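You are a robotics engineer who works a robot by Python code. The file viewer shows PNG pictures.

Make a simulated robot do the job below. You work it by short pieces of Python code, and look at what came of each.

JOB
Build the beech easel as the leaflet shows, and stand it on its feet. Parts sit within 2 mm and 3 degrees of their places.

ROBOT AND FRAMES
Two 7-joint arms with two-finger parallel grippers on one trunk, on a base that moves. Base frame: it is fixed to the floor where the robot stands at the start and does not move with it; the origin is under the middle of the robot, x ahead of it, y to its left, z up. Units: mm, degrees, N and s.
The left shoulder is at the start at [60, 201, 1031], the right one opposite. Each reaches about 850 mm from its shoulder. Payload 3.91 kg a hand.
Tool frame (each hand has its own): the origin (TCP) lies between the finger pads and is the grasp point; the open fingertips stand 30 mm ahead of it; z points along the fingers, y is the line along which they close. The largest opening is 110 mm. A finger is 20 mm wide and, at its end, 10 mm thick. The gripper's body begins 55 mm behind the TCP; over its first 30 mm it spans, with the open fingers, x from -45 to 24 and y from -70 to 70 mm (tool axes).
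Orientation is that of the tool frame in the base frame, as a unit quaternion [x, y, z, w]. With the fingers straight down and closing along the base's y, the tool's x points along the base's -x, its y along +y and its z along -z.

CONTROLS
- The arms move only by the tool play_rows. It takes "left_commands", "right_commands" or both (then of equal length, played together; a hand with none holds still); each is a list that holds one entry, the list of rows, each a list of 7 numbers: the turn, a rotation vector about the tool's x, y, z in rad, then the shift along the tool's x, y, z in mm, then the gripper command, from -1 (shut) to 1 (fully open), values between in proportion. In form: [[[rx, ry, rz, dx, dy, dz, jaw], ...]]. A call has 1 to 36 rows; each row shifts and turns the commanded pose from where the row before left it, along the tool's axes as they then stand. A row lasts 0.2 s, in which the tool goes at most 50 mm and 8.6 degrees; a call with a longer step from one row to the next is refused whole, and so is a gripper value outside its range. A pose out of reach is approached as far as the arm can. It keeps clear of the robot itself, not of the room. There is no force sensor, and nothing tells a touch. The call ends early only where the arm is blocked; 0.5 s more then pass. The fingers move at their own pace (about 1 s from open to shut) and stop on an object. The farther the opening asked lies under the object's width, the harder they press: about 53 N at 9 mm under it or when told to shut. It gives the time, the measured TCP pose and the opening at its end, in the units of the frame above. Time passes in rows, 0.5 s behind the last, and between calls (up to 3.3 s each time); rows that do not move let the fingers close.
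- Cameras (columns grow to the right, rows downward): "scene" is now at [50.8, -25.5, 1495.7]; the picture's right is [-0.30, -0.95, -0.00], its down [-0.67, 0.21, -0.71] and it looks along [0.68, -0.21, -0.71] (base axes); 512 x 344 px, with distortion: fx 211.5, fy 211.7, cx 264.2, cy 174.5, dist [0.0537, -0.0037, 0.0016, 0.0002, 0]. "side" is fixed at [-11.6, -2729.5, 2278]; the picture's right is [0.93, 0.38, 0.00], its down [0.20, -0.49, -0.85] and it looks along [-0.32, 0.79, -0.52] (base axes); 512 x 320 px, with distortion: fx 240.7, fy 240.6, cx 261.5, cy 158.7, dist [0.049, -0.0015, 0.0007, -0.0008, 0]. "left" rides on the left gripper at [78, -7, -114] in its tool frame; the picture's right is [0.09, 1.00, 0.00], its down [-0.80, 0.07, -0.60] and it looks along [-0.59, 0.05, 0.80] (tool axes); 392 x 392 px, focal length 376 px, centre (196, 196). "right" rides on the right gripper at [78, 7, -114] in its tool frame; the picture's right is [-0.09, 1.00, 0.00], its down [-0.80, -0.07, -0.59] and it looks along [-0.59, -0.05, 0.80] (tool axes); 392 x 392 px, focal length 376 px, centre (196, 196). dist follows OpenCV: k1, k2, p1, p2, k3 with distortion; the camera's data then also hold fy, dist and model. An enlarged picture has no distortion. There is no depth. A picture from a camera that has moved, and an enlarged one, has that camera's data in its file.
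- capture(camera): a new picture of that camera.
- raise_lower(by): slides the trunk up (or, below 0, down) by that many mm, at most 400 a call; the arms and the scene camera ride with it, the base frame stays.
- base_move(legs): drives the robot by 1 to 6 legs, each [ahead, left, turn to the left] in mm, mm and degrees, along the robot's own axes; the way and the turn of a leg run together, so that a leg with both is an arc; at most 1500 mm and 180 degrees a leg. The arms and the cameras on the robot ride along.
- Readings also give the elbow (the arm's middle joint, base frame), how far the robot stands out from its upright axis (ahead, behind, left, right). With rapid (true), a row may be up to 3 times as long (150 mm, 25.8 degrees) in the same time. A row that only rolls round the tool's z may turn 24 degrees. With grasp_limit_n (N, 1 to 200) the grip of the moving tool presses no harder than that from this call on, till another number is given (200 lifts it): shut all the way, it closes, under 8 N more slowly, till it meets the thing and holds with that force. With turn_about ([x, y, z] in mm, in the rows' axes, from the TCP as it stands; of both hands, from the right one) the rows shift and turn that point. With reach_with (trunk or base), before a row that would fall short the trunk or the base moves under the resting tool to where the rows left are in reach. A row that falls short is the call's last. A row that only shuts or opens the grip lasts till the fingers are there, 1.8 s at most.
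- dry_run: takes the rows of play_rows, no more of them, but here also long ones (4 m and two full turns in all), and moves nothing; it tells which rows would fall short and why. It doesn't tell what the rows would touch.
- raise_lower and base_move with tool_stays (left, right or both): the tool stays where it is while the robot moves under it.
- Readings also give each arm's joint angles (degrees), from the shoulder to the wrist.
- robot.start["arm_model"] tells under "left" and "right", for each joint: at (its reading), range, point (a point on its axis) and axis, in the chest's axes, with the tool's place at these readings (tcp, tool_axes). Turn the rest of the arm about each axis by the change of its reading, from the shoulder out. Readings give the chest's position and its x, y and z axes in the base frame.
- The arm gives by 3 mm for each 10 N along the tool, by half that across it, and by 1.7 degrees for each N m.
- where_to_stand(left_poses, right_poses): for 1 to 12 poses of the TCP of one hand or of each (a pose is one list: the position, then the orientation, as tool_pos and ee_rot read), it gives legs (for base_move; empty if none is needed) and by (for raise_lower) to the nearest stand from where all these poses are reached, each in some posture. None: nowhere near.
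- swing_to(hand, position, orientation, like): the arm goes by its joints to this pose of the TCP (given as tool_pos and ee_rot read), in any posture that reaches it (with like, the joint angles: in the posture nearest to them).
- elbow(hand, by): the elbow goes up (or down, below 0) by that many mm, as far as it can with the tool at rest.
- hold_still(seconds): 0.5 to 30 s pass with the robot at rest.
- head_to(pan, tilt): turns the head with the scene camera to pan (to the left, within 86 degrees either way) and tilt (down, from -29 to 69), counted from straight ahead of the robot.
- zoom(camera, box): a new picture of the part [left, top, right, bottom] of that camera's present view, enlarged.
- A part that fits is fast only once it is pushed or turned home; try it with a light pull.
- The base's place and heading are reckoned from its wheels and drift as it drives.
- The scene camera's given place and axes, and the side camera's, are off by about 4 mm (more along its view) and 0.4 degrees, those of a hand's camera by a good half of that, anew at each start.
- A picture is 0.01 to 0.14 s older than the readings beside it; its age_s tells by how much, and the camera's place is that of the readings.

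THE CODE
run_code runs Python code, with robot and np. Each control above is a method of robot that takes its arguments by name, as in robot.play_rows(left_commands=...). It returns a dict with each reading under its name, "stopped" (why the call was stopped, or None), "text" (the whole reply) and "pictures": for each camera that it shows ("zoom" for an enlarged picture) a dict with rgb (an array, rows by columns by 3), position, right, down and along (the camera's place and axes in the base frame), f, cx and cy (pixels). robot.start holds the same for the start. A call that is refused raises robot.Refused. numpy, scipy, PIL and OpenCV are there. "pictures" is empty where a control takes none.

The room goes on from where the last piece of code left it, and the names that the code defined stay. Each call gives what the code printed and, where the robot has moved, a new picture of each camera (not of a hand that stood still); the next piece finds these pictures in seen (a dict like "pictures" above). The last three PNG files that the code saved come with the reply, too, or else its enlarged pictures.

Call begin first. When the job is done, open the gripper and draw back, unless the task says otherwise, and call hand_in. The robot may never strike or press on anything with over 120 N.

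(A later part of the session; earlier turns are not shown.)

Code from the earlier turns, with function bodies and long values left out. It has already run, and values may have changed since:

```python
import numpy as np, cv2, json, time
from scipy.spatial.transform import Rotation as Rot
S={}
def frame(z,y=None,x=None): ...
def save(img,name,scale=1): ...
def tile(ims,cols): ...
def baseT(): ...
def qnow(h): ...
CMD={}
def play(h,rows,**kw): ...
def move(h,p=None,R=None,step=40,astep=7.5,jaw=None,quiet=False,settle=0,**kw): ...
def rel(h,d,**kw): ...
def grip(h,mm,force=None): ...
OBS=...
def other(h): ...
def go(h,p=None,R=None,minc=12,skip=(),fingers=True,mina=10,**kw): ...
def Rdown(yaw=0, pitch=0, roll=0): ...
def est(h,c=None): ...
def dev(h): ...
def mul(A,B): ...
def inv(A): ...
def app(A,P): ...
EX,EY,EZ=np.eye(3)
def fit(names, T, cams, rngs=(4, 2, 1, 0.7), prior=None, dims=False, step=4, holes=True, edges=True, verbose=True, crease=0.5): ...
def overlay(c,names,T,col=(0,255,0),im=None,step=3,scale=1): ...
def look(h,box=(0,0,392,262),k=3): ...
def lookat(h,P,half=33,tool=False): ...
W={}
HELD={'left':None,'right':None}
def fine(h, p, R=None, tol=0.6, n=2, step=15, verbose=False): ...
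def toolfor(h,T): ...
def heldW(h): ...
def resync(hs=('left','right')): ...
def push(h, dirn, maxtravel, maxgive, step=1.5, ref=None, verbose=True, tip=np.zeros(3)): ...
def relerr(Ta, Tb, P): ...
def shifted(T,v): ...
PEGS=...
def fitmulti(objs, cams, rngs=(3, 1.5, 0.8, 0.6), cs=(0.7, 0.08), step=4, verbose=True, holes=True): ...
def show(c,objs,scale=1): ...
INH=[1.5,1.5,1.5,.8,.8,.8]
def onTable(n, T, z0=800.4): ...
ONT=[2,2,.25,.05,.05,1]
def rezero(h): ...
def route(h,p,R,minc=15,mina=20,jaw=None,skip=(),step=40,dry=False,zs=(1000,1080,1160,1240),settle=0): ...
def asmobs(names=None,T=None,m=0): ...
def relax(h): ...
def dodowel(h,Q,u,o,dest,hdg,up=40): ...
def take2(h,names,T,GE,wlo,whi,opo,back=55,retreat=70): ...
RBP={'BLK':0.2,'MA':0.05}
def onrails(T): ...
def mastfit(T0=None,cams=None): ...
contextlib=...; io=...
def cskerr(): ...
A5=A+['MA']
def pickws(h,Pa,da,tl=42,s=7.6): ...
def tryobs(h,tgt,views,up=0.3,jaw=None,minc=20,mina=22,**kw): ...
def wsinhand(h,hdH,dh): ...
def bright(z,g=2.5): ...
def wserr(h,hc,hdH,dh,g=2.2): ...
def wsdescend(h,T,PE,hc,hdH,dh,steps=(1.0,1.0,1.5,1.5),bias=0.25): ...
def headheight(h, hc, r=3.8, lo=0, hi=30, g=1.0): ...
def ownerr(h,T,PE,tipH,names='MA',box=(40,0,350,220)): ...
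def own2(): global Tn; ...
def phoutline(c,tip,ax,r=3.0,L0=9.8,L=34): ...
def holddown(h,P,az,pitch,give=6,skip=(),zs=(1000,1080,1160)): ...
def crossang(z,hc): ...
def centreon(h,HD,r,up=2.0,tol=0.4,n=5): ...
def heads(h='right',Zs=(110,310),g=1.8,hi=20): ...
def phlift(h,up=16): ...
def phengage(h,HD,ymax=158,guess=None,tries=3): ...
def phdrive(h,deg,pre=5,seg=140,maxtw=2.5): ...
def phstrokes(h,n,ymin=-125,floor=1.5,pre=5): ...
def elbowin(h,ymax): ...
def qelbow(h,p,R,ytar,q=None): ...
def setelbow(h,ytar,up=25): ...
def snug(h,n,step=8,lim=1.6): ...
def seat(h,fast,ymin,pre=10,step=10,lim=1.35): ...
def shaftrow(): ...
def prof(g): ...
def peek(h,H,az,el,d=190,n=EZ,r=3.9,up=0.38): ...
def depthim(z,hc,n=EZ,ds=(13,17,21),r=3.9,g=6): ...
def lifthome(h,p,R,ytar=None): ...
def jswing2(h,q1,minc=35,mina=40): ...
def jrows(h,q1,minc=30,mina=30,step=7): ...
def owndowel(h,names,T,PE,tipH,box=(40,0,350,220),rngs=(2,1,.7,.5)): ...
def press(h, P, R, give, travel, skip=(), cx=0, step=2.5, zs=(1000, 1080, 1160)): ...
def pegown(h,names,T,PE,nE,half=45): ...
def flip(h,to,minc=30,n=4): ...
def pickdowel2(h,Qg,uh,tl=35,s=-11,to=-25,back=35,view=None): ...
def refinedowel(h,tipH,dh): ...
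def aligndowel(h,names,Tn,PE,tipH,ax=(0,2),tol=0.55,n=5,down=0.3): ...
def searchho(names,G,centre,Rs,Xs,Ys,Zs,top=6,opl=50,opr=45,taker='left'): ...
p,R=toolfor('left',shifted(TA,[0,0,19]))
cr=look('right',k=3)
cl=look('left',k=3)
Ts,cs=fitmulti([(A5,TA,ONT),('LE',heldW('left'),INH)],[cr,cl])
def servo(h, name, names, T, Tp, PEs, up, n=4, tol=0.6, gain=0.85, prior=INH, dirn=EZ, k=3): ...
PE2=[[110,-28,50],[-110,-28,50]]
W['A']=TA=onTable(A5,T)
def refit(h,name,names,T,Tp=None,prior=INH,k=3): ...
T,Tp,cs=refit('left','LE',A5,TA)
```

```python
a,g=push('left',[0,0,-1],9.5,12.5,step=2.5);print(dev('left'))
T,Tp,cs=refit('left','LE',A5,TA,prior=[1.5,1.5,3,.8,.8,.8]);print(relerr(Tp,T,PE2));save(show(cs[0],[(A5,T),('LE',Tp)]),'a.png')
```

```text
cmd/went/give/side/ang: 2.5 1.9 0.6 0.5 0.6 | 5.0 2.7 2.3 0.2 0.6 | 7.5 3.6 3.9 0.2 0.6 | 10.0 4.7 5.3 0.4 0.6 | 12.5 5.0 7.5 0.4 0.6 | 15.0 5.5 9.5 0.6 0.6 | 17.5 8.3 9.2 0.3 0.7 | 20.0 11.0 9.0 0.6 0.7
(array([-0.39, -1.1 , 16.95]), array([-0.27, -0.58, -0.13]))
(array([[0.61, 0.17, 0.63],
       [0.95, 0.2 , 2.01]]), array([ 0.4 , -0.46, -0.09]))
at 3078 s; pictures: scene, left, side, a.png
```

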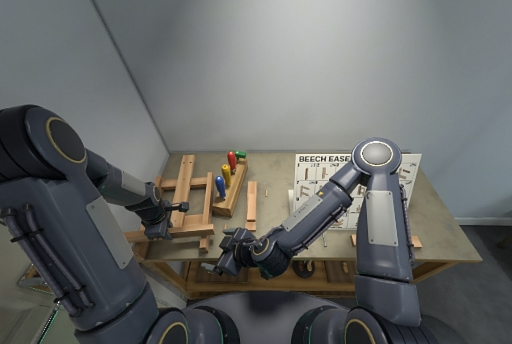

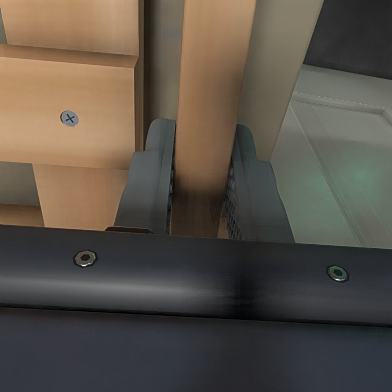

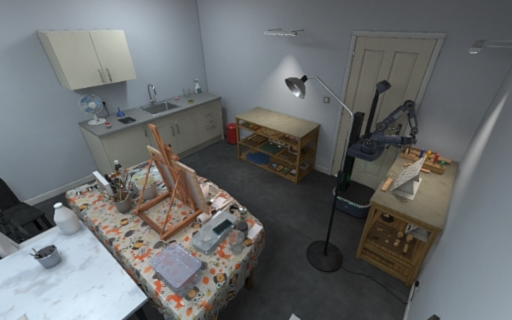

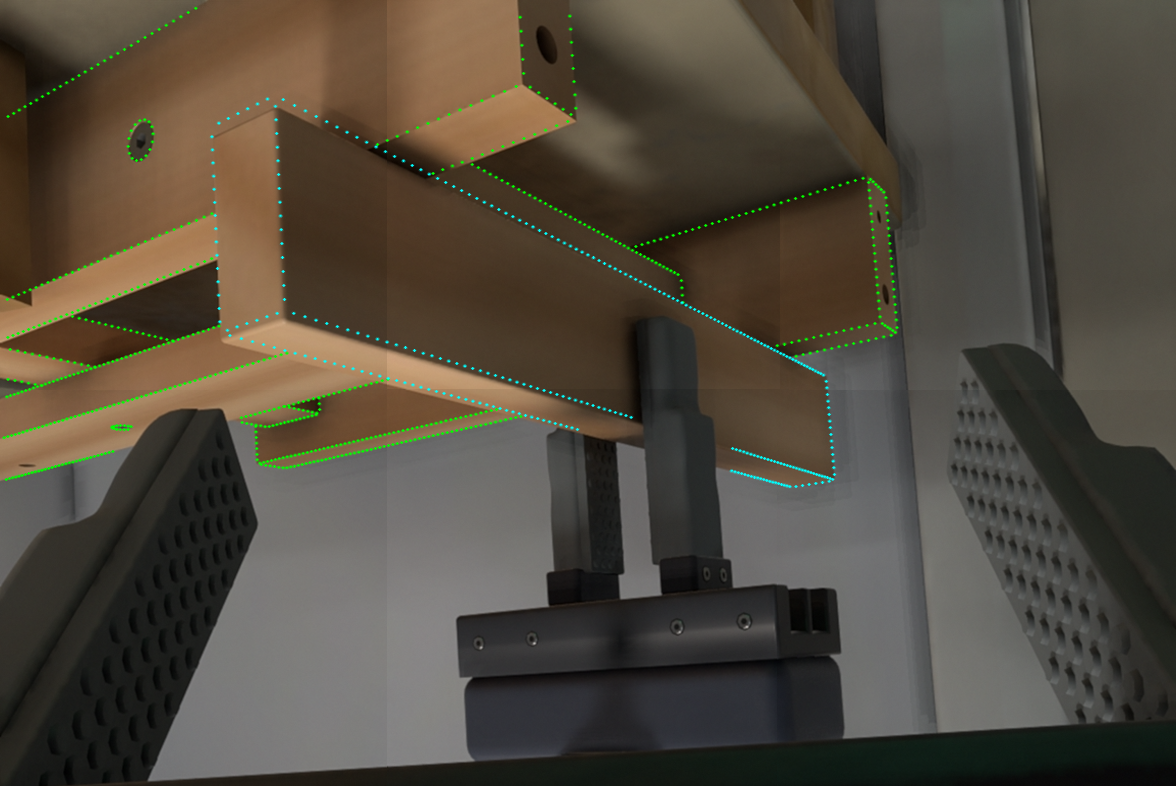

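```python
relax('left');grip('left',44);HELD['left']=None;rel('left',[0,0,60],step=15,quiet=True)
for k in ('pegL','pegR'): OBS.pop(k,None)
PEGS['UL']=[];PEGS['UR']=[];A6=A5+['LE'];asmobs(A6,TA)
route('right',[500,-60,1080],Rdown(50,30),minc=20,jaw=100)
press('left',app(TA,[-100,-75.2,50]),Rdown(95,9),19,4,skip=('a_LE',))
press('left',app(TA,[105,-75.2,50]),Rdown(40,0),19,4,skip=('a_LE',))
press('left',app(TA,[-100,-74,50]),Rdown(95,9),19,3,skip=('a_LE',))
```

```text
left opening 43.3
right cmd [ 500.  -60. 1080.] err [-3.97  2.27 -1.13] ang [-0.17  0.12  0.34] open 99.6
Traceback (most recent call last):
  File "code345", line 5, in <module>
    press('left',app(TA,[-100,-75.2,50]),Rdown(95,9),19,4,skip=('a_LE',))
    ~~~~~^^^^^^^^^^^^^^^^^^^^^^^^^^^^^^^^^^^^^^^^^^^^^^^^^^^^^^^^^^^^^^^^
Halt: left stopped: stopped in row 2 (left hand): the arm was blocked; the commanded pose is now the measured one at [543.81 490.11 933.  ]
at 3095 s; pictures: scene, right, left, side
```

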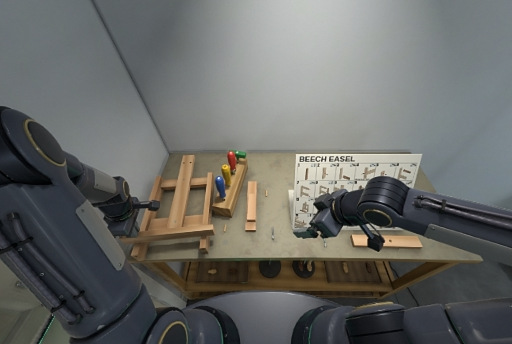

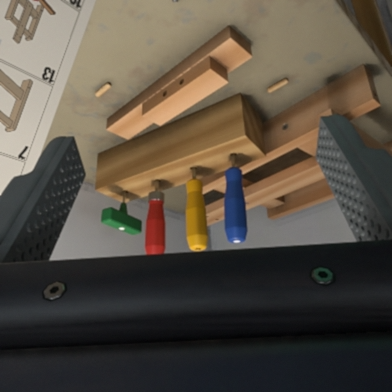

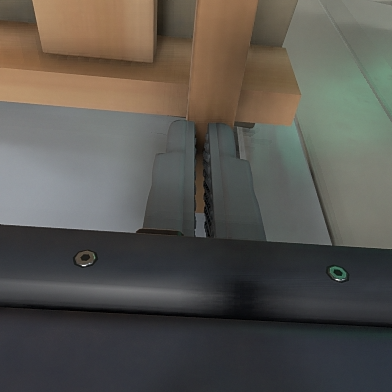

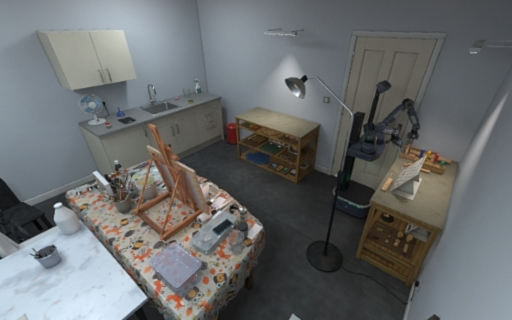

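```python
print(S['left_opening'],S['last'][:300]);resync(('left',))
rel('left',[0,0,15],step=6,quiet=True);rel('left',[0,-10,50],quiet=True,settle=2);rezero('left')
tryobs('right',app(TA,[20,-35,50]),[(65,18,350),(65,20,360)],up=0.25,jaw=100,mina=18)
T,Tp,cs=refit('left','LE',A5,TA,Tp=shifted(TA,[0,0,1.2]),prior=[.7,.7,2,.8,.5,.2]);print(relerr(Tp,T,PE2))
save(tile([bright(lookat('right',app(T,[X,-28,45]),33),2.2) for X in (110,-110)],2),'a.png',2)
```

```text
11.0 time_s: 3094.5
left_tool_pos: [659.6, 327.6, 933.0]
left_ee_rot: [-0.637, 0.767, 0.05, 0.06]
left_opening: 11.0
left_joint angles: [-1.1, 28.1, -38.2, 113.3, -16.4, 29.8, 77.5]
left_elbow: [489.3, 247.0, 1397.3]
right_tool_pos: [467.3, -188.5, 1079.6]
right_ee_rot: [-0.287, 0.923, 0.075, 0.245]
righ
right cmd [461.14 196.9  959.59] err [-5.11 -0.06 -1.38] ang [-0.31  0.14  0.53] open 99.6
view 65 18 350 [   1.1   71.8   53.1  136.6 -145.2   53.7   90.3]
(array([[ 0.43,  0.14,  2.22],
       [ 0.53,  0.13, -0.49]]), array([-0.71,  0.07, -0.03]))
at 3101 s; pictures: scene, right, left, side, a.png
```

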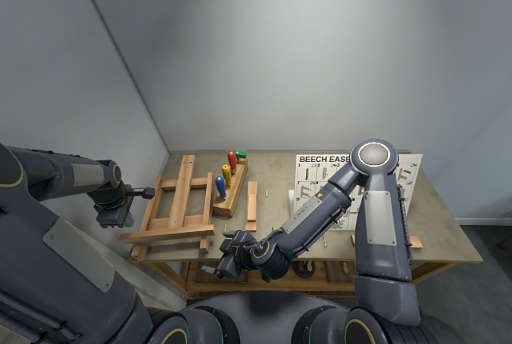

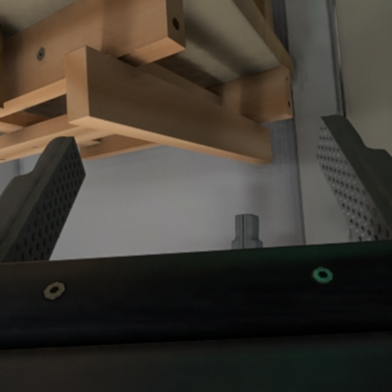

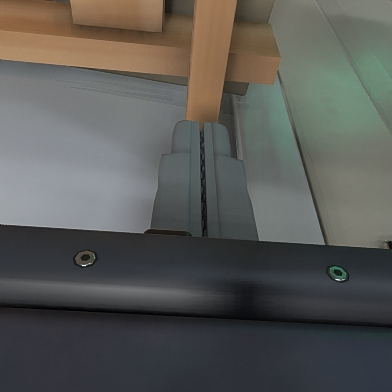

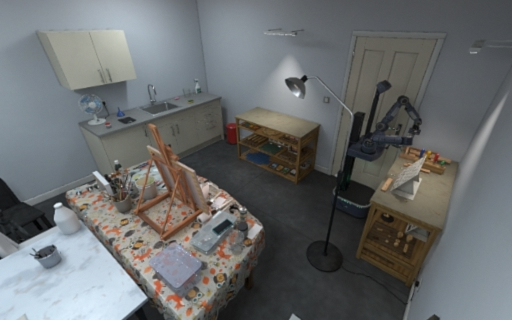

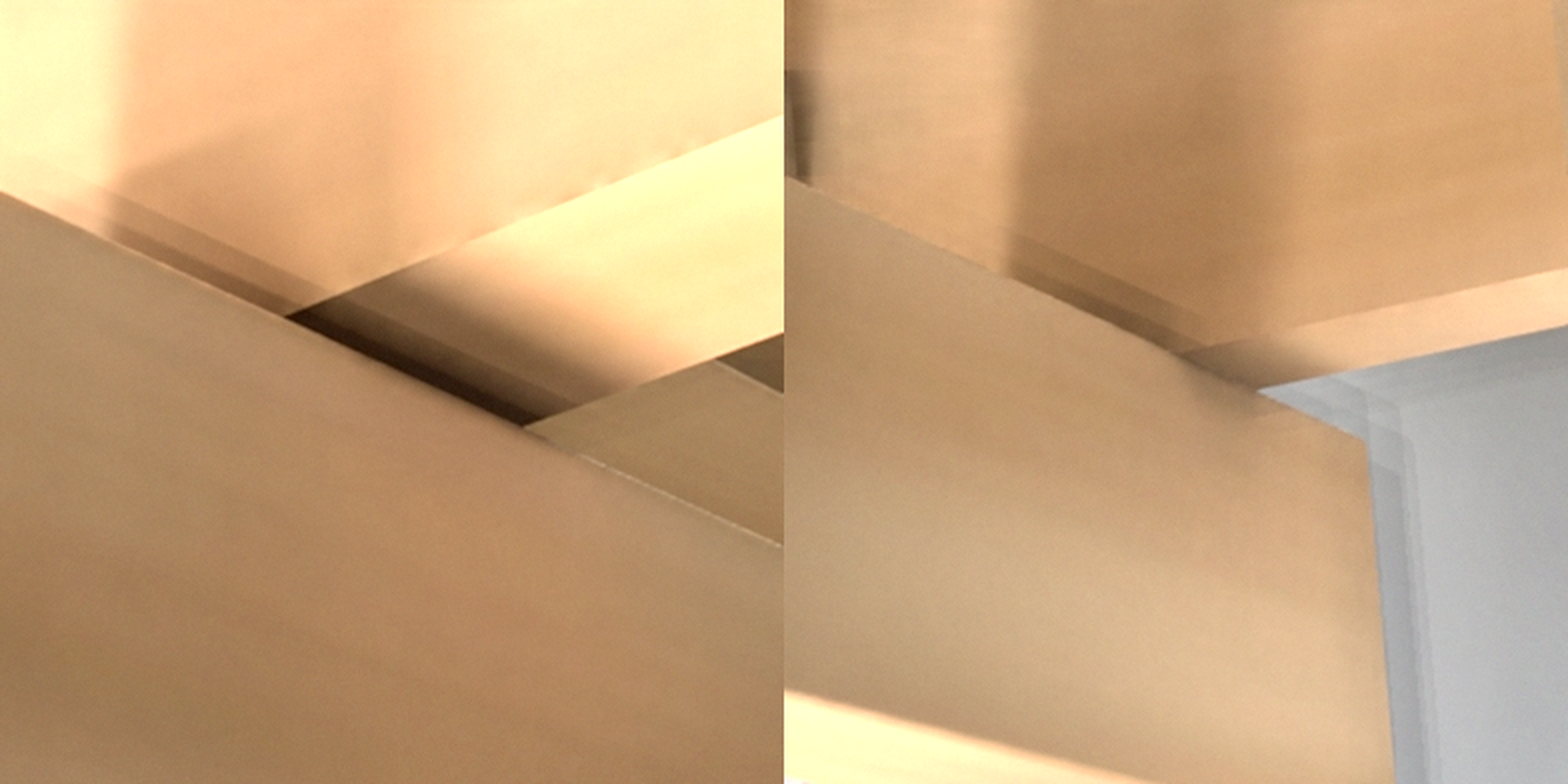

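```python
r=play('left',[[0,0,0,0,0,0,-1]]*3);print(r['text'])
```

```text
time_s: 3102.1
left_tool_pos: [656.5, 319.8, 996.2]
left_ee_rot: [-0.638, 0.766, 0.05, 0.063]
left_opening: 0.1
left_joint angles: [-10.5, 18.6, -42.1, 112.8, -20.7, 41.1, 81.3]
left_elbow: [435.8, 258.2, 1423.0]
right_tool_pos: [496.5, 68.7, 959.6]
right_ee_rot: [-0.382, 0.824, 0.175, 0.38]
right_opening: 99.6
right_joint angles: [1.1, 71.8, 53.1, 136.6, -145.2, 53.7, 90.3]
right_elbow: [494.7, -318.9, 1213.5]
left joints allow a turn about the tool's z of: [270.0, -160.0]
trunk travel left (down, up): [-562.0, 28.0]
robot x, y, heading: [193.8, 19.8, -16.0]
stands out: [459.0, 287.0, 450.0, 321.0]
chest position: [197.6, 20.3, 1116.3]
chest axes: [[0.9616, -0.2744, -0.0017], [0.2744, 0.9616, -0.0007], [0.0018, 0.0002, 1.0]]
head pan, tilt: [0.0, 50.0]
at 3102 s; pictures: scene, side
```

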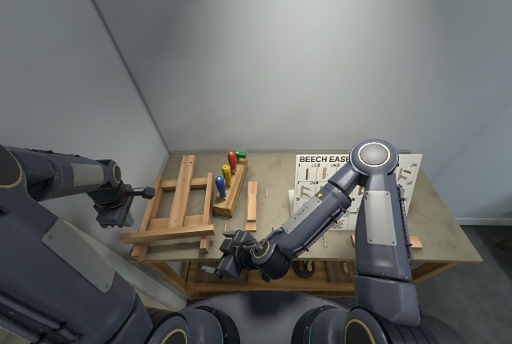

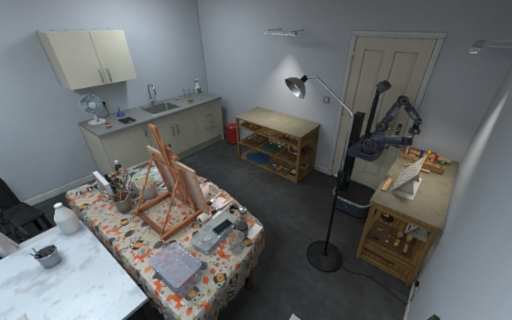

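```python
route('right',[500,-60,1080],Rdown(50,30),minc=20,jaw=100)
press('left',app(TA,[105,-75.2,50]),Rdown(5,0),15,4,skip=('a_LE',))
rel('left',[20,60,60],quiet=True)
tryobs('right',app(TA,[20,-35,50]),[(65,18,350),(65,20,360)],up=0.25,jaw=100,mina=18)
T,Tp,cs=refit('left','LE',A5,TA,Tp=shifted(TA,[0,0,0.3]),prior=[.7,.7,2,.8,.5,.2]);print(relerr(Tp,T,PE2))
save(tile([bright(lookat('right',app(T,[X,-28,45]),33),2.2) for X in (110,-110)],2),'a.png',2)
```

```text
cmd/went/give/side/ang: 2.5 2.9 -0.4 1.2 0.2 | 5.0 4.4 0.6 0.9 0.2 | 7.5 4.7 2.8 1.2 0.2 | 10.0 5.2 4.8 0.2 0.2 | 12.5 6.0 6.5 0.9 0.3 | 15.0 6.4 8.6 0.9 0.4 | 17.5 7.7 9.8 1.7 0.3 | 20.0 7.7 12.3 1.8 0.4 | 22.5 7.3 15.2 2.1 0.4
tip now [ 0.02 -2.58 -2.57]
view 65 18 350 [   1.7   71.9   53.7  136.2 -144.6   53.5   89.6]
(array([[ 0.13, -0.53,  0.16],
       [ 0.41, -0.51, -0.51]]), array([-0.16, -0.18, -0.07]))
at 3121 s; pictures: scene, left, side, a.png
```

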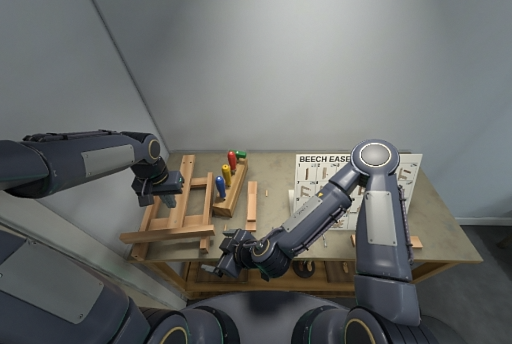

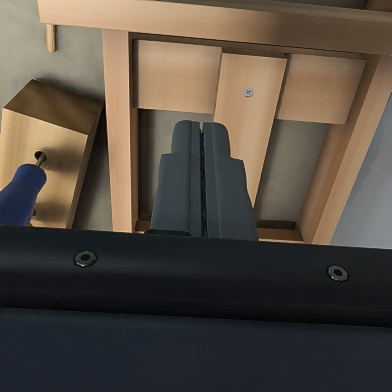

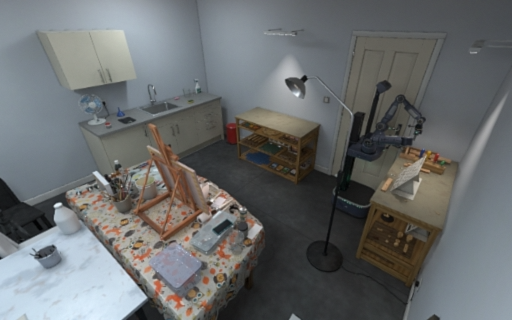

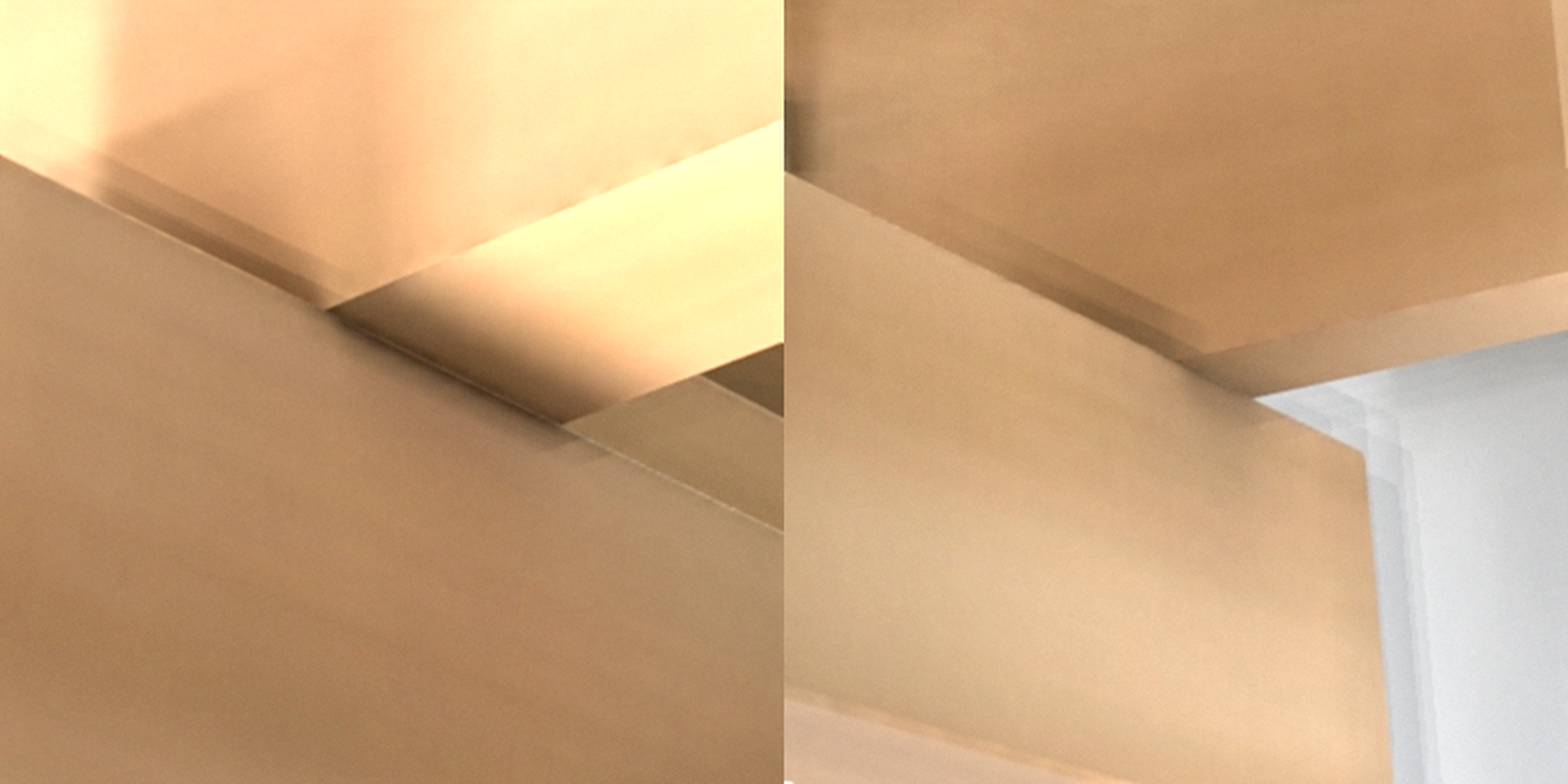

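```python
W['A']=TA=onTable(A6,T)
route('right',[500,-100,1120],Rdown(40,20),minc=20,jaw=100)
p,R=mul(TA,(np.array([0,-28-6.0,178.]),frame(EY,x=-EZ)))
route('left',p+[0,0,70],R,jaw=74,minc=15,settle=2);rezero('left')
c=look('left',k=2);TA=onTable(A6,fit(A6,TA,[c],rngs=(3,1.5,.7),prior=[3,3,.4,.05,.05,.5]));p,R=mul(TA,(np.array([0,-28-6.0,178.]),frame(EY,x=-EZ)))
fine('left',p+[0,0,35],R);rel('left',[0,0,-35],step=12,quiet=True,settle=1)
w=grip('left',0);play('left',[[0,0,0,0,0,0,-1]]);HELD['left']=(A6,mul(inv(est('left')),TA));asmobs()
rel('left',[0,0,7],step=2,quiet=True,settle=2);print(dev('left'),heldW('left')[0]-TA[0])
save(overlay(look('left',k=2),A6,heldW('left')),'a.png')
```

```text
fit ['UL', 'LR', 'TR', 'UR', 'MA', 'LE'] d [ 0.55 -0.26 -0.87  0.01  0.01  0.11] sd [0.07 0.05 0.12 0.04 0.04 0.04] n 232 med 0.08 inl 0.72 
left opening 51.6
(array([-1.43, -0.04, -4.26]), array([ 0.09,  0.11, -0.15])) [-0.34  0.41  3.22]
at 3131 s; pictures: scene, right, left, side, a.png
```

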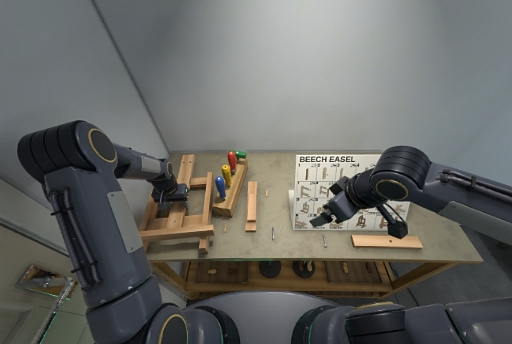

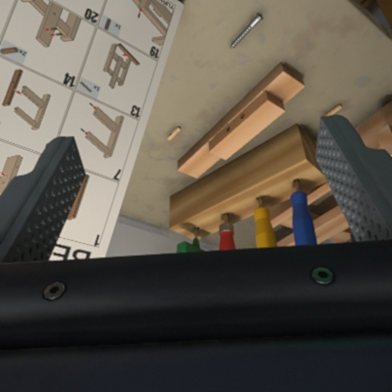

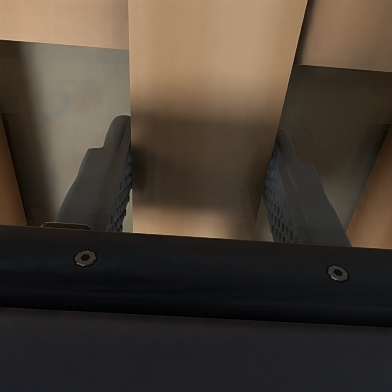

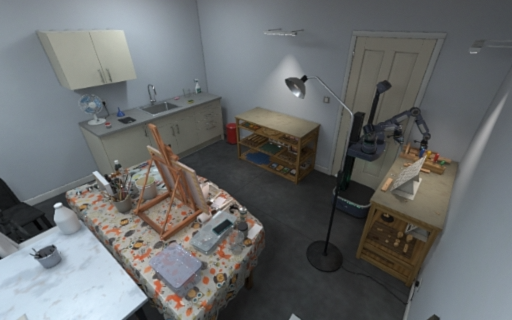

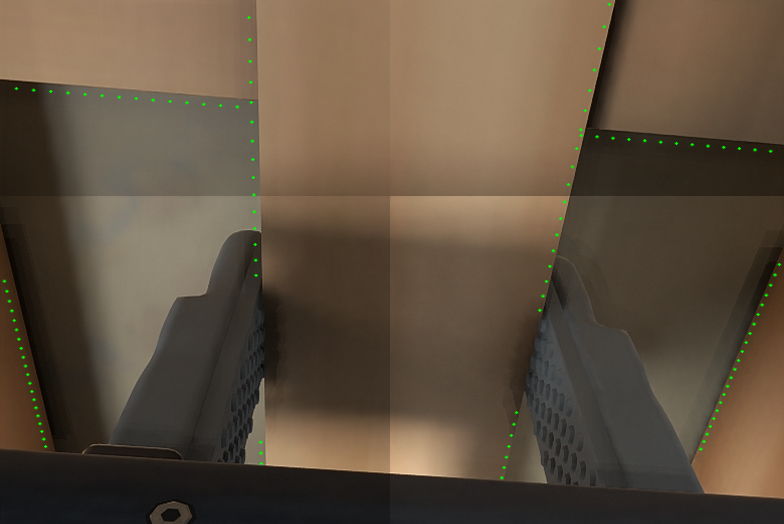

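View /workdir/all1.txt

```text
     1	            aa=min(aa,armarm(q,qo,ch,op,oo) if h=='left' else armarm(qo,q,ch,oo,op))
     2	        out.append((we,worst,aa,q.copy()))
     3	        if verbose: print('chk',p1.round(),'ikerr %.1f'%we,'clear %.0f %s'%worst,'arm %.0f'%aa,q.round())
     4	        p0,R0=p1,R1
     5	    return out
     6	def go(h,p=None,R=None,minc=12,skip=(),fingers=True,mina=10,**kw):
     7	    p=CMD[h][0] if p is None else np.array(p,float);R=CMD[h][1] if R is None else R
     8	    op=max(S[h+'_opening'],kw.get('jaw') or 0)
     9	    we,worst,aa,q=check(h,[(p,R)],skip=skip,fingers=fingers,verbose=False,op=op)[0]
    10	    if we>2 or worst[0]<minc or aa<mina: raise Halt('go %s to %s refused: ikerr %.1f clear %s arm %.0f q %s'%(h,p,we,worst,aa,q.round()))
    11	    return move(h,p,R,**kw)
    12	def Rdown(yaw=0,pitch=0,roll=0):
    13	    # yaw about vertical; pitch>0 tips the fingers away from the camera side (forward for yaw 0)
    14	    return Rz(yaw)@RD@Ry(-pitch)@Rx(roll)
    15	def hires(cam,box=(0,0,392,262),k=3):
    16	    l,t,r,b=box; sz=392/k if cam in('left','right') else None
    17	    if sz: sx=sy=sz
    18	    else: sx,sy=512/k,340/k
    19	    n=int(np.ceil((r-l)/sx-0.02));m=int(np.ceil((b-t)/sy-0.02))
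    20	    zs=[]
    21	    for j in range(m):
    22	        for i in range(n):
    23	            x0=l+(r-l)*i/n;x1=l+(r-l)*(i+1)/n;y0=t+(b-t)*j/m;y1=t+(b-t)*(j+1)/m
    24	            zs.append(zoomp(cam,[max(0,np.floor(x0)-1),max(0,np.floor(y0)-1),min(392 if sz else 512,np.ceil(x1)+1),min(392 if sz else 344,np.ceil(y1)+1)]))
    25	    f0,cx0,cy0=(376.4,196.,196.) if sz else (211.5,264.2,174.5)
    26	    c=dict(zs[0]);c['f']=f0*k;c['cx']=(cx0-l)*k;c['cy']=(cy0-t)*k
    27	    W=int((r-l)*k);H=int((b-t)*k);out=np.zeros((H,W,3),np.uint8)
    28	    u,v=np.meshgrid(np.arange(W)+.5,np.arange(H)+.5)
    29	    for z in zs:
    30	        uu=((u-c['cx'])/c['f']*z['f']+z['cx']).astype(np.float32);vv=((v-c['cy'])/c['f']*z['f']+z['cy']).astype(np.float32)
    31	        hh,ww=z['rgb'].shape[:2];ok=(uu>=0)&(uu<=ww)&(vv>=0)&(vv<=hh)
    32	        out[ok]=cv2.remap(np.ascontiguousarray(z['rgb']),uu-.5,vv-.5,cv2.INTER_CUBIC,borderMode=cv2.BORDER_REPLICATE)[ok]
    33	    c['rgb']=out
    34	    if sz: c['h']=cam;c['tcp']=pose(cam);c['cmd']=CMD[cam];c['q']=qnow(cam);c['ch']=chest();c['op']=S[cam+'_opening']
    35	    return c
    36	def gray(c): return cv2.cvtColor(np.ascontiguousarray(c['rgb'] if isinstance(c,dict) else c),cv2.COLOR_RGB2GRAY).astype(np.float32)
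    37	import pickle
    38	HE,NOM=pickle.load(open('/workdir/he.pkl','rb'))
    39	ZT=800.0
    40	OBS['table']=(np.array([760,-64,ZT-400]),np.eye(3),np.array([270,616,400.]))
    41	try: RLOG
    42	except NameError: RLOG={'left':[],'right':[]}
    43	def _log(h):
    44	    q=qnow(h);L=RLOG[h]
    45	    if L and np.abs(L[-1][0]-q).max()<0.25: return
    46	    p,R=pose(h);pf,Rf,_,_=fk(h,q);cR=chest()[1]
    47	    L.append((q,cR.T@(p-pf),cR.T@rerr(R,Rf)))
    48	def fkb(h):
    49	    L=RLOG[h];N=FKN[h];wt=np.array([1/.9]*3+[1/.09]*3)
    50	    if N[0]<len(L):
    51	        for l in L[N[0]:]:
    52	            A=fkfeat(h,l[0])*wt[:,None];b=np.r_[l[1],l[2]]*wt
    53	            if N[1] is None:N[1]=np.eye(A.shape[1]);N[2]=np.zeros(A.shape[1])
    54	            if np.abs(l[1]).max()<6: N[1]+=A.T@A;N[2]+=A.T@b
    55	        N[0]=len(L);N[3]=np.linalg.solve(N[1],N[2])
    56	    q=qnow(h);pf,Rf,_,_=fk(h,q);cR=chest()[1];y=fkfeat(h,q)@N[3]
    57	    return pf+cR@y[:3],Rot.from_rotvec(np.radians(cR@y[3:])).as_matrix()@Rf
    58	def est(h,c=None):
    59	    p1,R1=fkb(h);p2,R2=pose(h);P=[p1,p2];Rs=[R1,R2];w=[3.,1.];wr=[2.,1.]
    60	    if c is not None:
    61	        R3=camR(c)@NOM[h][1].T;P.append(c['position']-R1@NOM[h][0]);Rs.append(R3);w.append(1.2);wr.append(1.5)
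    62	    return np.average(P,0,w),Rot.from_matrix(Rs).mean(wr).as_matrix()
    63	def setcam(c,p,R):
    64	    h=c['h'];c=dict(c);c['position']=p+R@HE[h][0];c['right'],c['down'],c['along']=(R@HE[h][1]).T;c['tool']=(p,R);return c
    65	def intool(c): return setcam(c,np.zeros(3),np.eye(3))
    66	def look(h,box=(0,0,392,262),k=3):
    67	    c=hires(h,box,k); return setcam(c,*est(h,c))
    68	def camnow(h):
    69	    p,R=est(h);return setcam({'h':h,'f':376.4,'cx':196.,'cy':196.},p,R)
    70	def lookat(h,P,half=33,tool=False):
    71	    c=camnow(h)
    72	    uv=proj(intool(c) if tool else c,P);uv=np.clip(uv,half,392-half)
    73	    z=zoomp(h,[uv[0]-half,uv[1]-half,uv[0]+half,uv[1]+half]);z['h']=h;z['cmd']=CMD[h]
    74	    return setcam(z,*est(h,z))
    75	from scipy.ndimage import map_coordinates
    76	def mul(A,B): return A[0]+A[1]@B[0],A[1]@B[1]
    77	def inv(A): return -A[1].T@A[0],A[1].T
    78	def app(A,P): return np.array(P,float)@A[1].T+A[0]
    79	EX,EY,EZ=np.eye(3)
    80	try: PARTS
    81	except NameError:
    82	  PARTS={'UL':[[-120,-28,0],[-100,28,340]],'UR':[[100,-28,0],[120,28,340]],'LR':[[-100,-10,80],[100,10,140]],'TR':[[-100,-10,290],[100,10,330]],
    83	  'MA':[[-26,-28,80],[26,-10,460]],'LE':[[-150,-74,35],[150,-28,55]],'CL':[[-60,-60,410],[60,-28,430]],'FL':[[-130,-120,-20],[-90,120,0]],'FR':[[90,-120,-20],[130,120,0]]}
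    84	  HOLES={k:[] for k in PARTS}
    85	def pbox(n): return np.array(PARTS[n],float)
    86	def rayhit(o,P,lo,hi,eps=0.3):
    87	    d=P-o;L=np.linalg.norm(d,axis=1);d=d/L[:,None];d=np.where(np.abs(d)<1e-9,1e-9,d)
    88	    a=(lo-o)/d;b=(hi-o)/d;t0=np.minimum(a,b).max(1);t1=np.maximum(a,b).min(1)
    89	    return (t0<t1-eps)&(t0<L-1.0)&(t1>0)
    90	def gripboxes(h,op=None,m=1.0):
    91	    o=(S[h+'_opening'] if op is None else op)/2
    92	    B=[[[-10,o,0],[10,o+10,30]],[[-10,-o-10,0],[10,-o,30]],[[-11,o,-60],[11,o+14.5,0]],[[-11,-o-14.5,-60],[11,-o,0]],[[-22,-56,-105],[22,56,-56]],[[-45,-28,-100],[-24,28,-57]],[[-38,-38,-240],[38,38,-105]]]
    93	    return [(np.array(a,float)-m,np.array(b,float)+m) for a,b in B]
    94	def occl():
    95	    out=[]
    96	    for h in ('left','right'):
    97	        T=est(h);out+=[(T,a,b) for a,b in gripboxes(h)]
    98	    return out
    99	BEV=0.15
   100	def samples(names,T,c,step=4,holes=True,boxes=None,edges=True,margin=2.5):
   101	    o=app(inv(T),c['position']);P=[];D=[];K=[]
   102	    bx={n:(boxes[n] if boxes else pbox(n)) for n in names}
   103	    for n in names:
   104	        lo,hi=bx[n];rb=RB if n!='BLK' else 0.2
   105	        if edges:
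   106	          for a in range(3):
   107	            b,d=(a+1)%3,(a+2)%3
   108	            for sb in (0,1):
   109	                for sd in (0,1):
   110	                    p=np.zeros(3);s1=2*sb-1;s2=2*sd-1;p[b]=(lo,hi)[sb][b];p[d]=(lo,hi)[sd][d]
   111	                    vb=(o[b]-p[b])*s1;vd=(o[d]-p[d])*s2
   112	                    if vb<=0 and vd<=0: continue
   113	                    cr=vb>0 and vd>0
   114	                    if cr and min(vb,vd)<0.15*max(vb,vd): continue
   115	                    m=np.array([1,1.]) if cr else np.array([abs(vd),abs(vb)]);m/=np.linalg.norm(m)
   116	                    nn=max(3,int((hi[a]-lo[a])/step));Q=np.tile(p,(nn,1));Q[:,a]=np.linspace(lo[a]+margin,hi[a]-margin,nn)
   117	                    Q[:,b]+=s1*rb*(m[0]-1);Q[:,d]+=s2*rb*(m[1]-1)
   118	                    P.append(Q);D.append(np.tile(np.eye(3)[a],(nn,1)));K+=[(n,a,sb,sd,cr)]*nn
   119	        if holes:
   120	            for ce,no,r in HOLES[n]:
   121	                ce=np.array(ce,float);no=np.array(no,float)
   122	                if unit(o-ce)@no<0.2: continue
   123	                F=frame(no,y=np.roll(no,1));t=np.linspace(0,2*np.pi,16,endpoint=False)
   124	                P.append(ce+r*(np.outer(np.cos(t),F[:,0])+np.outer(np.sin(t),F[:,1])));D.append(np.outer(-np.sin(t),F[:,0])+np.outer(np.cos(t),F[:,1]));K+=[(n,-1,0,0,False)]*16
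   125	    if not P: return np.zeros((0,3)),np.zeros((0,3)),[]
   126	    P=np.vstack(P);D=np.vstack(D);ok=np.ones(len(P),bool);kn=np.array([k[0] for k in K])
   127	    for n in names:
   128	        ok&=~(rayhit(o,P,*bx[n])&(kn!=n))
   129	    Wp=app(T,P)
   130	    for TT,lo,hi in c.get('occ',[]):
   131	        Ti=inv(TT);ok&=~rayhit(app(Ti,c['position']),app(Ti,Wp),lo,hi,0)
   132	    uv=proj(c,Wp);H,Wd=c['rgb'].shape[:2]
   133	    ok&=(uv[:,0]>4)&(uv[:,0]<Wd-4)&(uv[:,1]>4)&(uv[:,1]<H-4)&((Wp-c['position'])@np.array(c['along'])>20)
   134	    return P[ok],D[ok],[k for k,f in zip(K,ok) if f]
   135	def feat(c):
   136	    if '_f' not in c:
   137	        f=cv2.GaussianBlur(c['rgb'].astype(np.float32),(0,0),0.9)
   138	        s=f.sum(2)+30
   139	        c['_f']=np.stack([np.log(s),8*(f[...,0]-f[...,1])/s,3*(f[...,1]-f[...,2])/s],0)
   140	    return c['_f']
   141	def findedges(c,W,Dw,rng,thr=0.02):
   142	    uv=proj(c,W);t=proj(c,W+Dw*0.5)-uv;t/=np.linalg.norm(t,axis=1)[:,None]+1e-9;n=np.c_[-t[:,1],t[:,0]]
   143	    ppm=c['f']/((W-c['position'])@np.array(c['along']))
   144	    R=int(max(4,np.ceil(rng*np.median(ppm))))+1;s=np.arange(-R,R+.01,.5)
   145	    F=feat(c);pr=0
   146	    for k in (-1.5,0,1.5):
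   147	        X=uv[:,None,:]+n[:,None,:]*s[None,:,None]+t[:,None,:]*k-.5
   148	        pr=pr+np.stack([map_coordinates(f,[X[...,1],X[...,0]],order=1,mode='nearest') for f in F],0)/3
   149	    g=np.linalg.norm(pr[:,:,2:]-pr[:,:,:-2],axis=0);s=s[1:-1]
   150	    gw=np.minimum(g,0.25)**0.7*np.exp(-0.5*(s/R*1.2)**2)
   151	    pk=np.zeros_like(g,bool);pk[:,1:-1]=(g[:,1:-1]>=g[:,2:])&(g[:,1:-1]>g[:,:-2])
   152	    i=(gw*pk).argmax(1);ar=np.arange(len(i));ok=pk[ar,i]&(g[ar,i]>thr);i=np.clip(i,1,len(s)-2)
   153	    a,b,d=g[ar,i-1],g[ar,i],g[ar,i+1];off=s[i]+0.25*(a-d)/np.minimum(a-2*b+d,-1e-9)
   154	    return uv+n*off[:,None],n,ok,ppm,g[ar,i]
   155	def fit(names,T,cams,rngs=(4,2,1,0.7),prior=None,dims=False,step=4,holes=True,edges=True,verbose=True,crease=0.5):
   156	    # prior: sigmas (x,y,z mm; rx,ry,rz deg) in the frame of the cameras, about the given T
   157	    if isinstance(names,str):names=[names]
   158	    bx={n:pbox(n) for n in names};al=np.vstack(list(bx.values()));ce=app(T,(al.min(0)+al.max(0))/2)
   159	    sg=np.array([20,20,20,8,8,8] if prior is None else prior,float);x=np.zeros(9 if dims else 6)
   160	    def mk(x):
   161	        Rr=Rot.from_rotvec(np.radians(x[3:6])).as_matrix();return ce+Rr@(T[0]-ce)+x[:3],Rr@T[1]
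   162	    b0=bx[names[0]].copy();m0=b0.mean(0);s0=b0[1]-b0[0]
   163	    for rng in rngs:
   164	        ob=[];Tc=mk(x)
   165	        if dims: bx[names[0]]=m0+(b0-m0)*(1+x[6:]/s0)
   166	        for c in cams:
   167	            P,D,K=samples(names,Tc,c,step,holes,bx,edges)
   168	            if len(P)==0:continue
   169	            e,n,ok,ppm,g=findedges(c,app(Tc,P),D@Tc[1].T,rng)
   170	            w=np.array([crease if k[4] else 1. for k in K])*np.minimum(1,g/0.06)
   171	            if dims:P=m0+(P-m0)/(1+x[6:]/s0)
   172	            ob.append((c,P[ok],e[ok],n[ok],ppm[ok],w[ok]))
   173	        def rs(x):
   174	            Tc=mk(x);r=[]
   175	            for c,P,e,n,ppm,w in ob:
   176	                if dims:P=m0+(P-m0)*(1+x[6:]/s0)
   177	                r.append(((proj(c,app(Tc,P))-e)*n).sum(1)/ppm*w)
   178	            return np.concatenate(r)
   179	        sc=max(0.12,rng/5)
   180	        def ff(x):
   181	            r=rs(x)/sc;r=np.sign(r)*np.sqrt(np.log1p(r*r))
   182	            return np.r_[r*0.5,x[:6]/sg,x[6:]/3]
   183	        so=least_squares(ff,x,max_nfev=25);x=so.x
   184	    r=rs(x);Tn=mk(x)
   185	    if verbose:
   186	        sd=np.sqrt(np.diag(np.linalg.inv(so.jac.T@so.jac)))
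   187	        print('fit',names,'d',x[:6],'sd',sd[:6],'n',len(r),'med %.2f inl %.2f'%(np.median(abs(r)),np.mean(abs(r)<0.35)),('dims %s'%(s0+x[6:])) if dims else '')
   188	    return Tn
   189	def overlay(c,names,T,col=(0,255,0),im=None,step=3,scale=1):
   190	    if isinstance(names,str):names=[names]
   191	    if im is None:
   192	        im=c['rgb'].copy()
   193	        if scale!=1: im=cv2.resize(im,None,fx=scale,fy=scale,interpolation=cv2.INTER_CUBIC)
   194	    P,D,K=samples(names,T,c,step)
   195	    if len(P):
   196	        for u in proj(c,app(T,P))*scale-.5: cv2.circle(im,tuple((u*16).astype(int).tolist()),14,col,-1,cv2.LINE_AA,4)
   197	    return im
   198	_look=look
   199	_lookat=lookat
   200	def look(h,box=(0,0,392,262),k=3):
   201	    c=_look(h,box,k);c['occ']=[(c['tool'],a,b) for a,b in gripboxes(h)]+[(est(other(h)),a,b) for a,b in gripboxes(other(h),m=2.5)];c['other']=est(other(h));return c
   202	def lookat(h,P,half=33,tool=False):
   203	    c=_lookat(h,P,half,tool);c['occ']=[(c['tool'],a,b) for a,b in gripboxes(h)]+[(est(other(h)),a,b) for a,b in gripboxes(other(h),m=2.5)];c['other']=est(other(h));return c
   204	def place(n,center,R): return np.array(center,float)-R@pbox(n).mean(0),R
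   205	def axes(X=None,Y=None,Z=None):
   206	    if X is None:X=np.cross(Y,Z)
   207	    if Y is None:Y=np.cross(Z,X)
   208	    if Z is None:Z=np.cross(X,Y)
   209	    u,s,vt=np.linalg.svd(np.column_stack([X,Y,Z]).astype(float));return u@vt
   210	def hd(a): return np.array([np.cos(np.radians(a)),np.sin(np.radians(a)),0])
   211	FLAT=[20,20,0.7,0.1,0.1,8]
   212	def aim(h,tgt,R,d=330,up=0.25):
   213	    dr=unit(HE[h][1][:,2]-up*HE[h][1][:,1]);return np.array(tgt,float)-R@(HE[h][0]+dr*d)
   214	HELD={'left':None,'right':None}
   215	def fine(h,p,R=None,tol=0.6,n=2,step=15,verbose=False):
   216	    # go so that the estimated pose (not the command) is at p,R; only in free air
   217	    R=CMD[h][1] if R is None else R
   218	    move(h,p,R,step=step,quiet=True,settle=2)
   219	    for i in range(n):
   220	        pe,Re=est(h);e=np.array(p)-pe;a=rerr(R,Re)
   221	        if np.linalg.norm(e)<tol and np.linalg.norm(a)<0.25:break
   222	        move(h,CMD[h][0]+e*0.8,Rot.from_rotvec(np.radians(a*0.7)).as_matrix()@CMD[h][1],quiet=True,settle=2)
   223	    if verbose: print('fine err',est(h)[0]-p,rerr(est(h)[1],R))
   224	def topgrasp(n,T,long_axis,along,yawhint,tipz=1.5):
   225	    # tool pose for a part lying flat; 'along' is the place along its long axis in easel coordinates
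   226	    c=pbox(n).mean(0);c[long_axis]=along;P=app(T,c);L=T[1][:,long_axis].copy();L[2]=0;L=unit(L)
   227	    if L@(Rdown(yawhint)[:,0])<0:L=-L
   228	    return np.array([P[0],P[1],ZT+30+tipz]),frame([0,0,-1],x=L)
   229	def pickflat(h,n,long_axis,along,yawhint,op,up=60,**kw):
   230	    p,R=topgrasp(n,W[n],long_axis,along,yawhint,**kw)
   231	    go(h,p+[0,0,up],R,jaw=op,quiet=True)
   232	    fine(h,p+[0,0,28],R)
   233	    rel(h,[0,0,-28],step=12,settle=1)
   234	    o=grip(h,0);play(h,[[0,0,0,0,0,0,-1]]);print('dev',dev(h))
   235	    HELD[h]=(n,mul(inv(est(h)),W[n]))
   236	    return o
   237	def toolfor(h,T): return mul(T,inv(HELD[h][1]))
   238	def heldW(h): return mul(est(h),HELD[h][1])
   239	def lower(h,maxd,stop=1.6,step=1.5,dirn=(0,0,-1),verbose=False):
   240	    # creep along dirn till the arm gives by 'stop' mm; returns travel and give
   241	    d=unit(dirn);e0=dev(h)[0]@d;t=0
   242	    while t<maxd-1e-6:
   243	        s=min(step,maxd-t);play(h,[[0,0,0,*map(float,CMD[h][1].T@d*s),JAW[h]],[0,0,0,0,0,0,JAW[h]]]);t+=s
   244	        g=e0-dev(h)[0]@d
   245	        if verbose:print('  t %.1f give %.2f'%(t,g),dev(h)[0],dev(h)[1])
   246	        if g>stop:break
   247	    return t,g
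   248	
```

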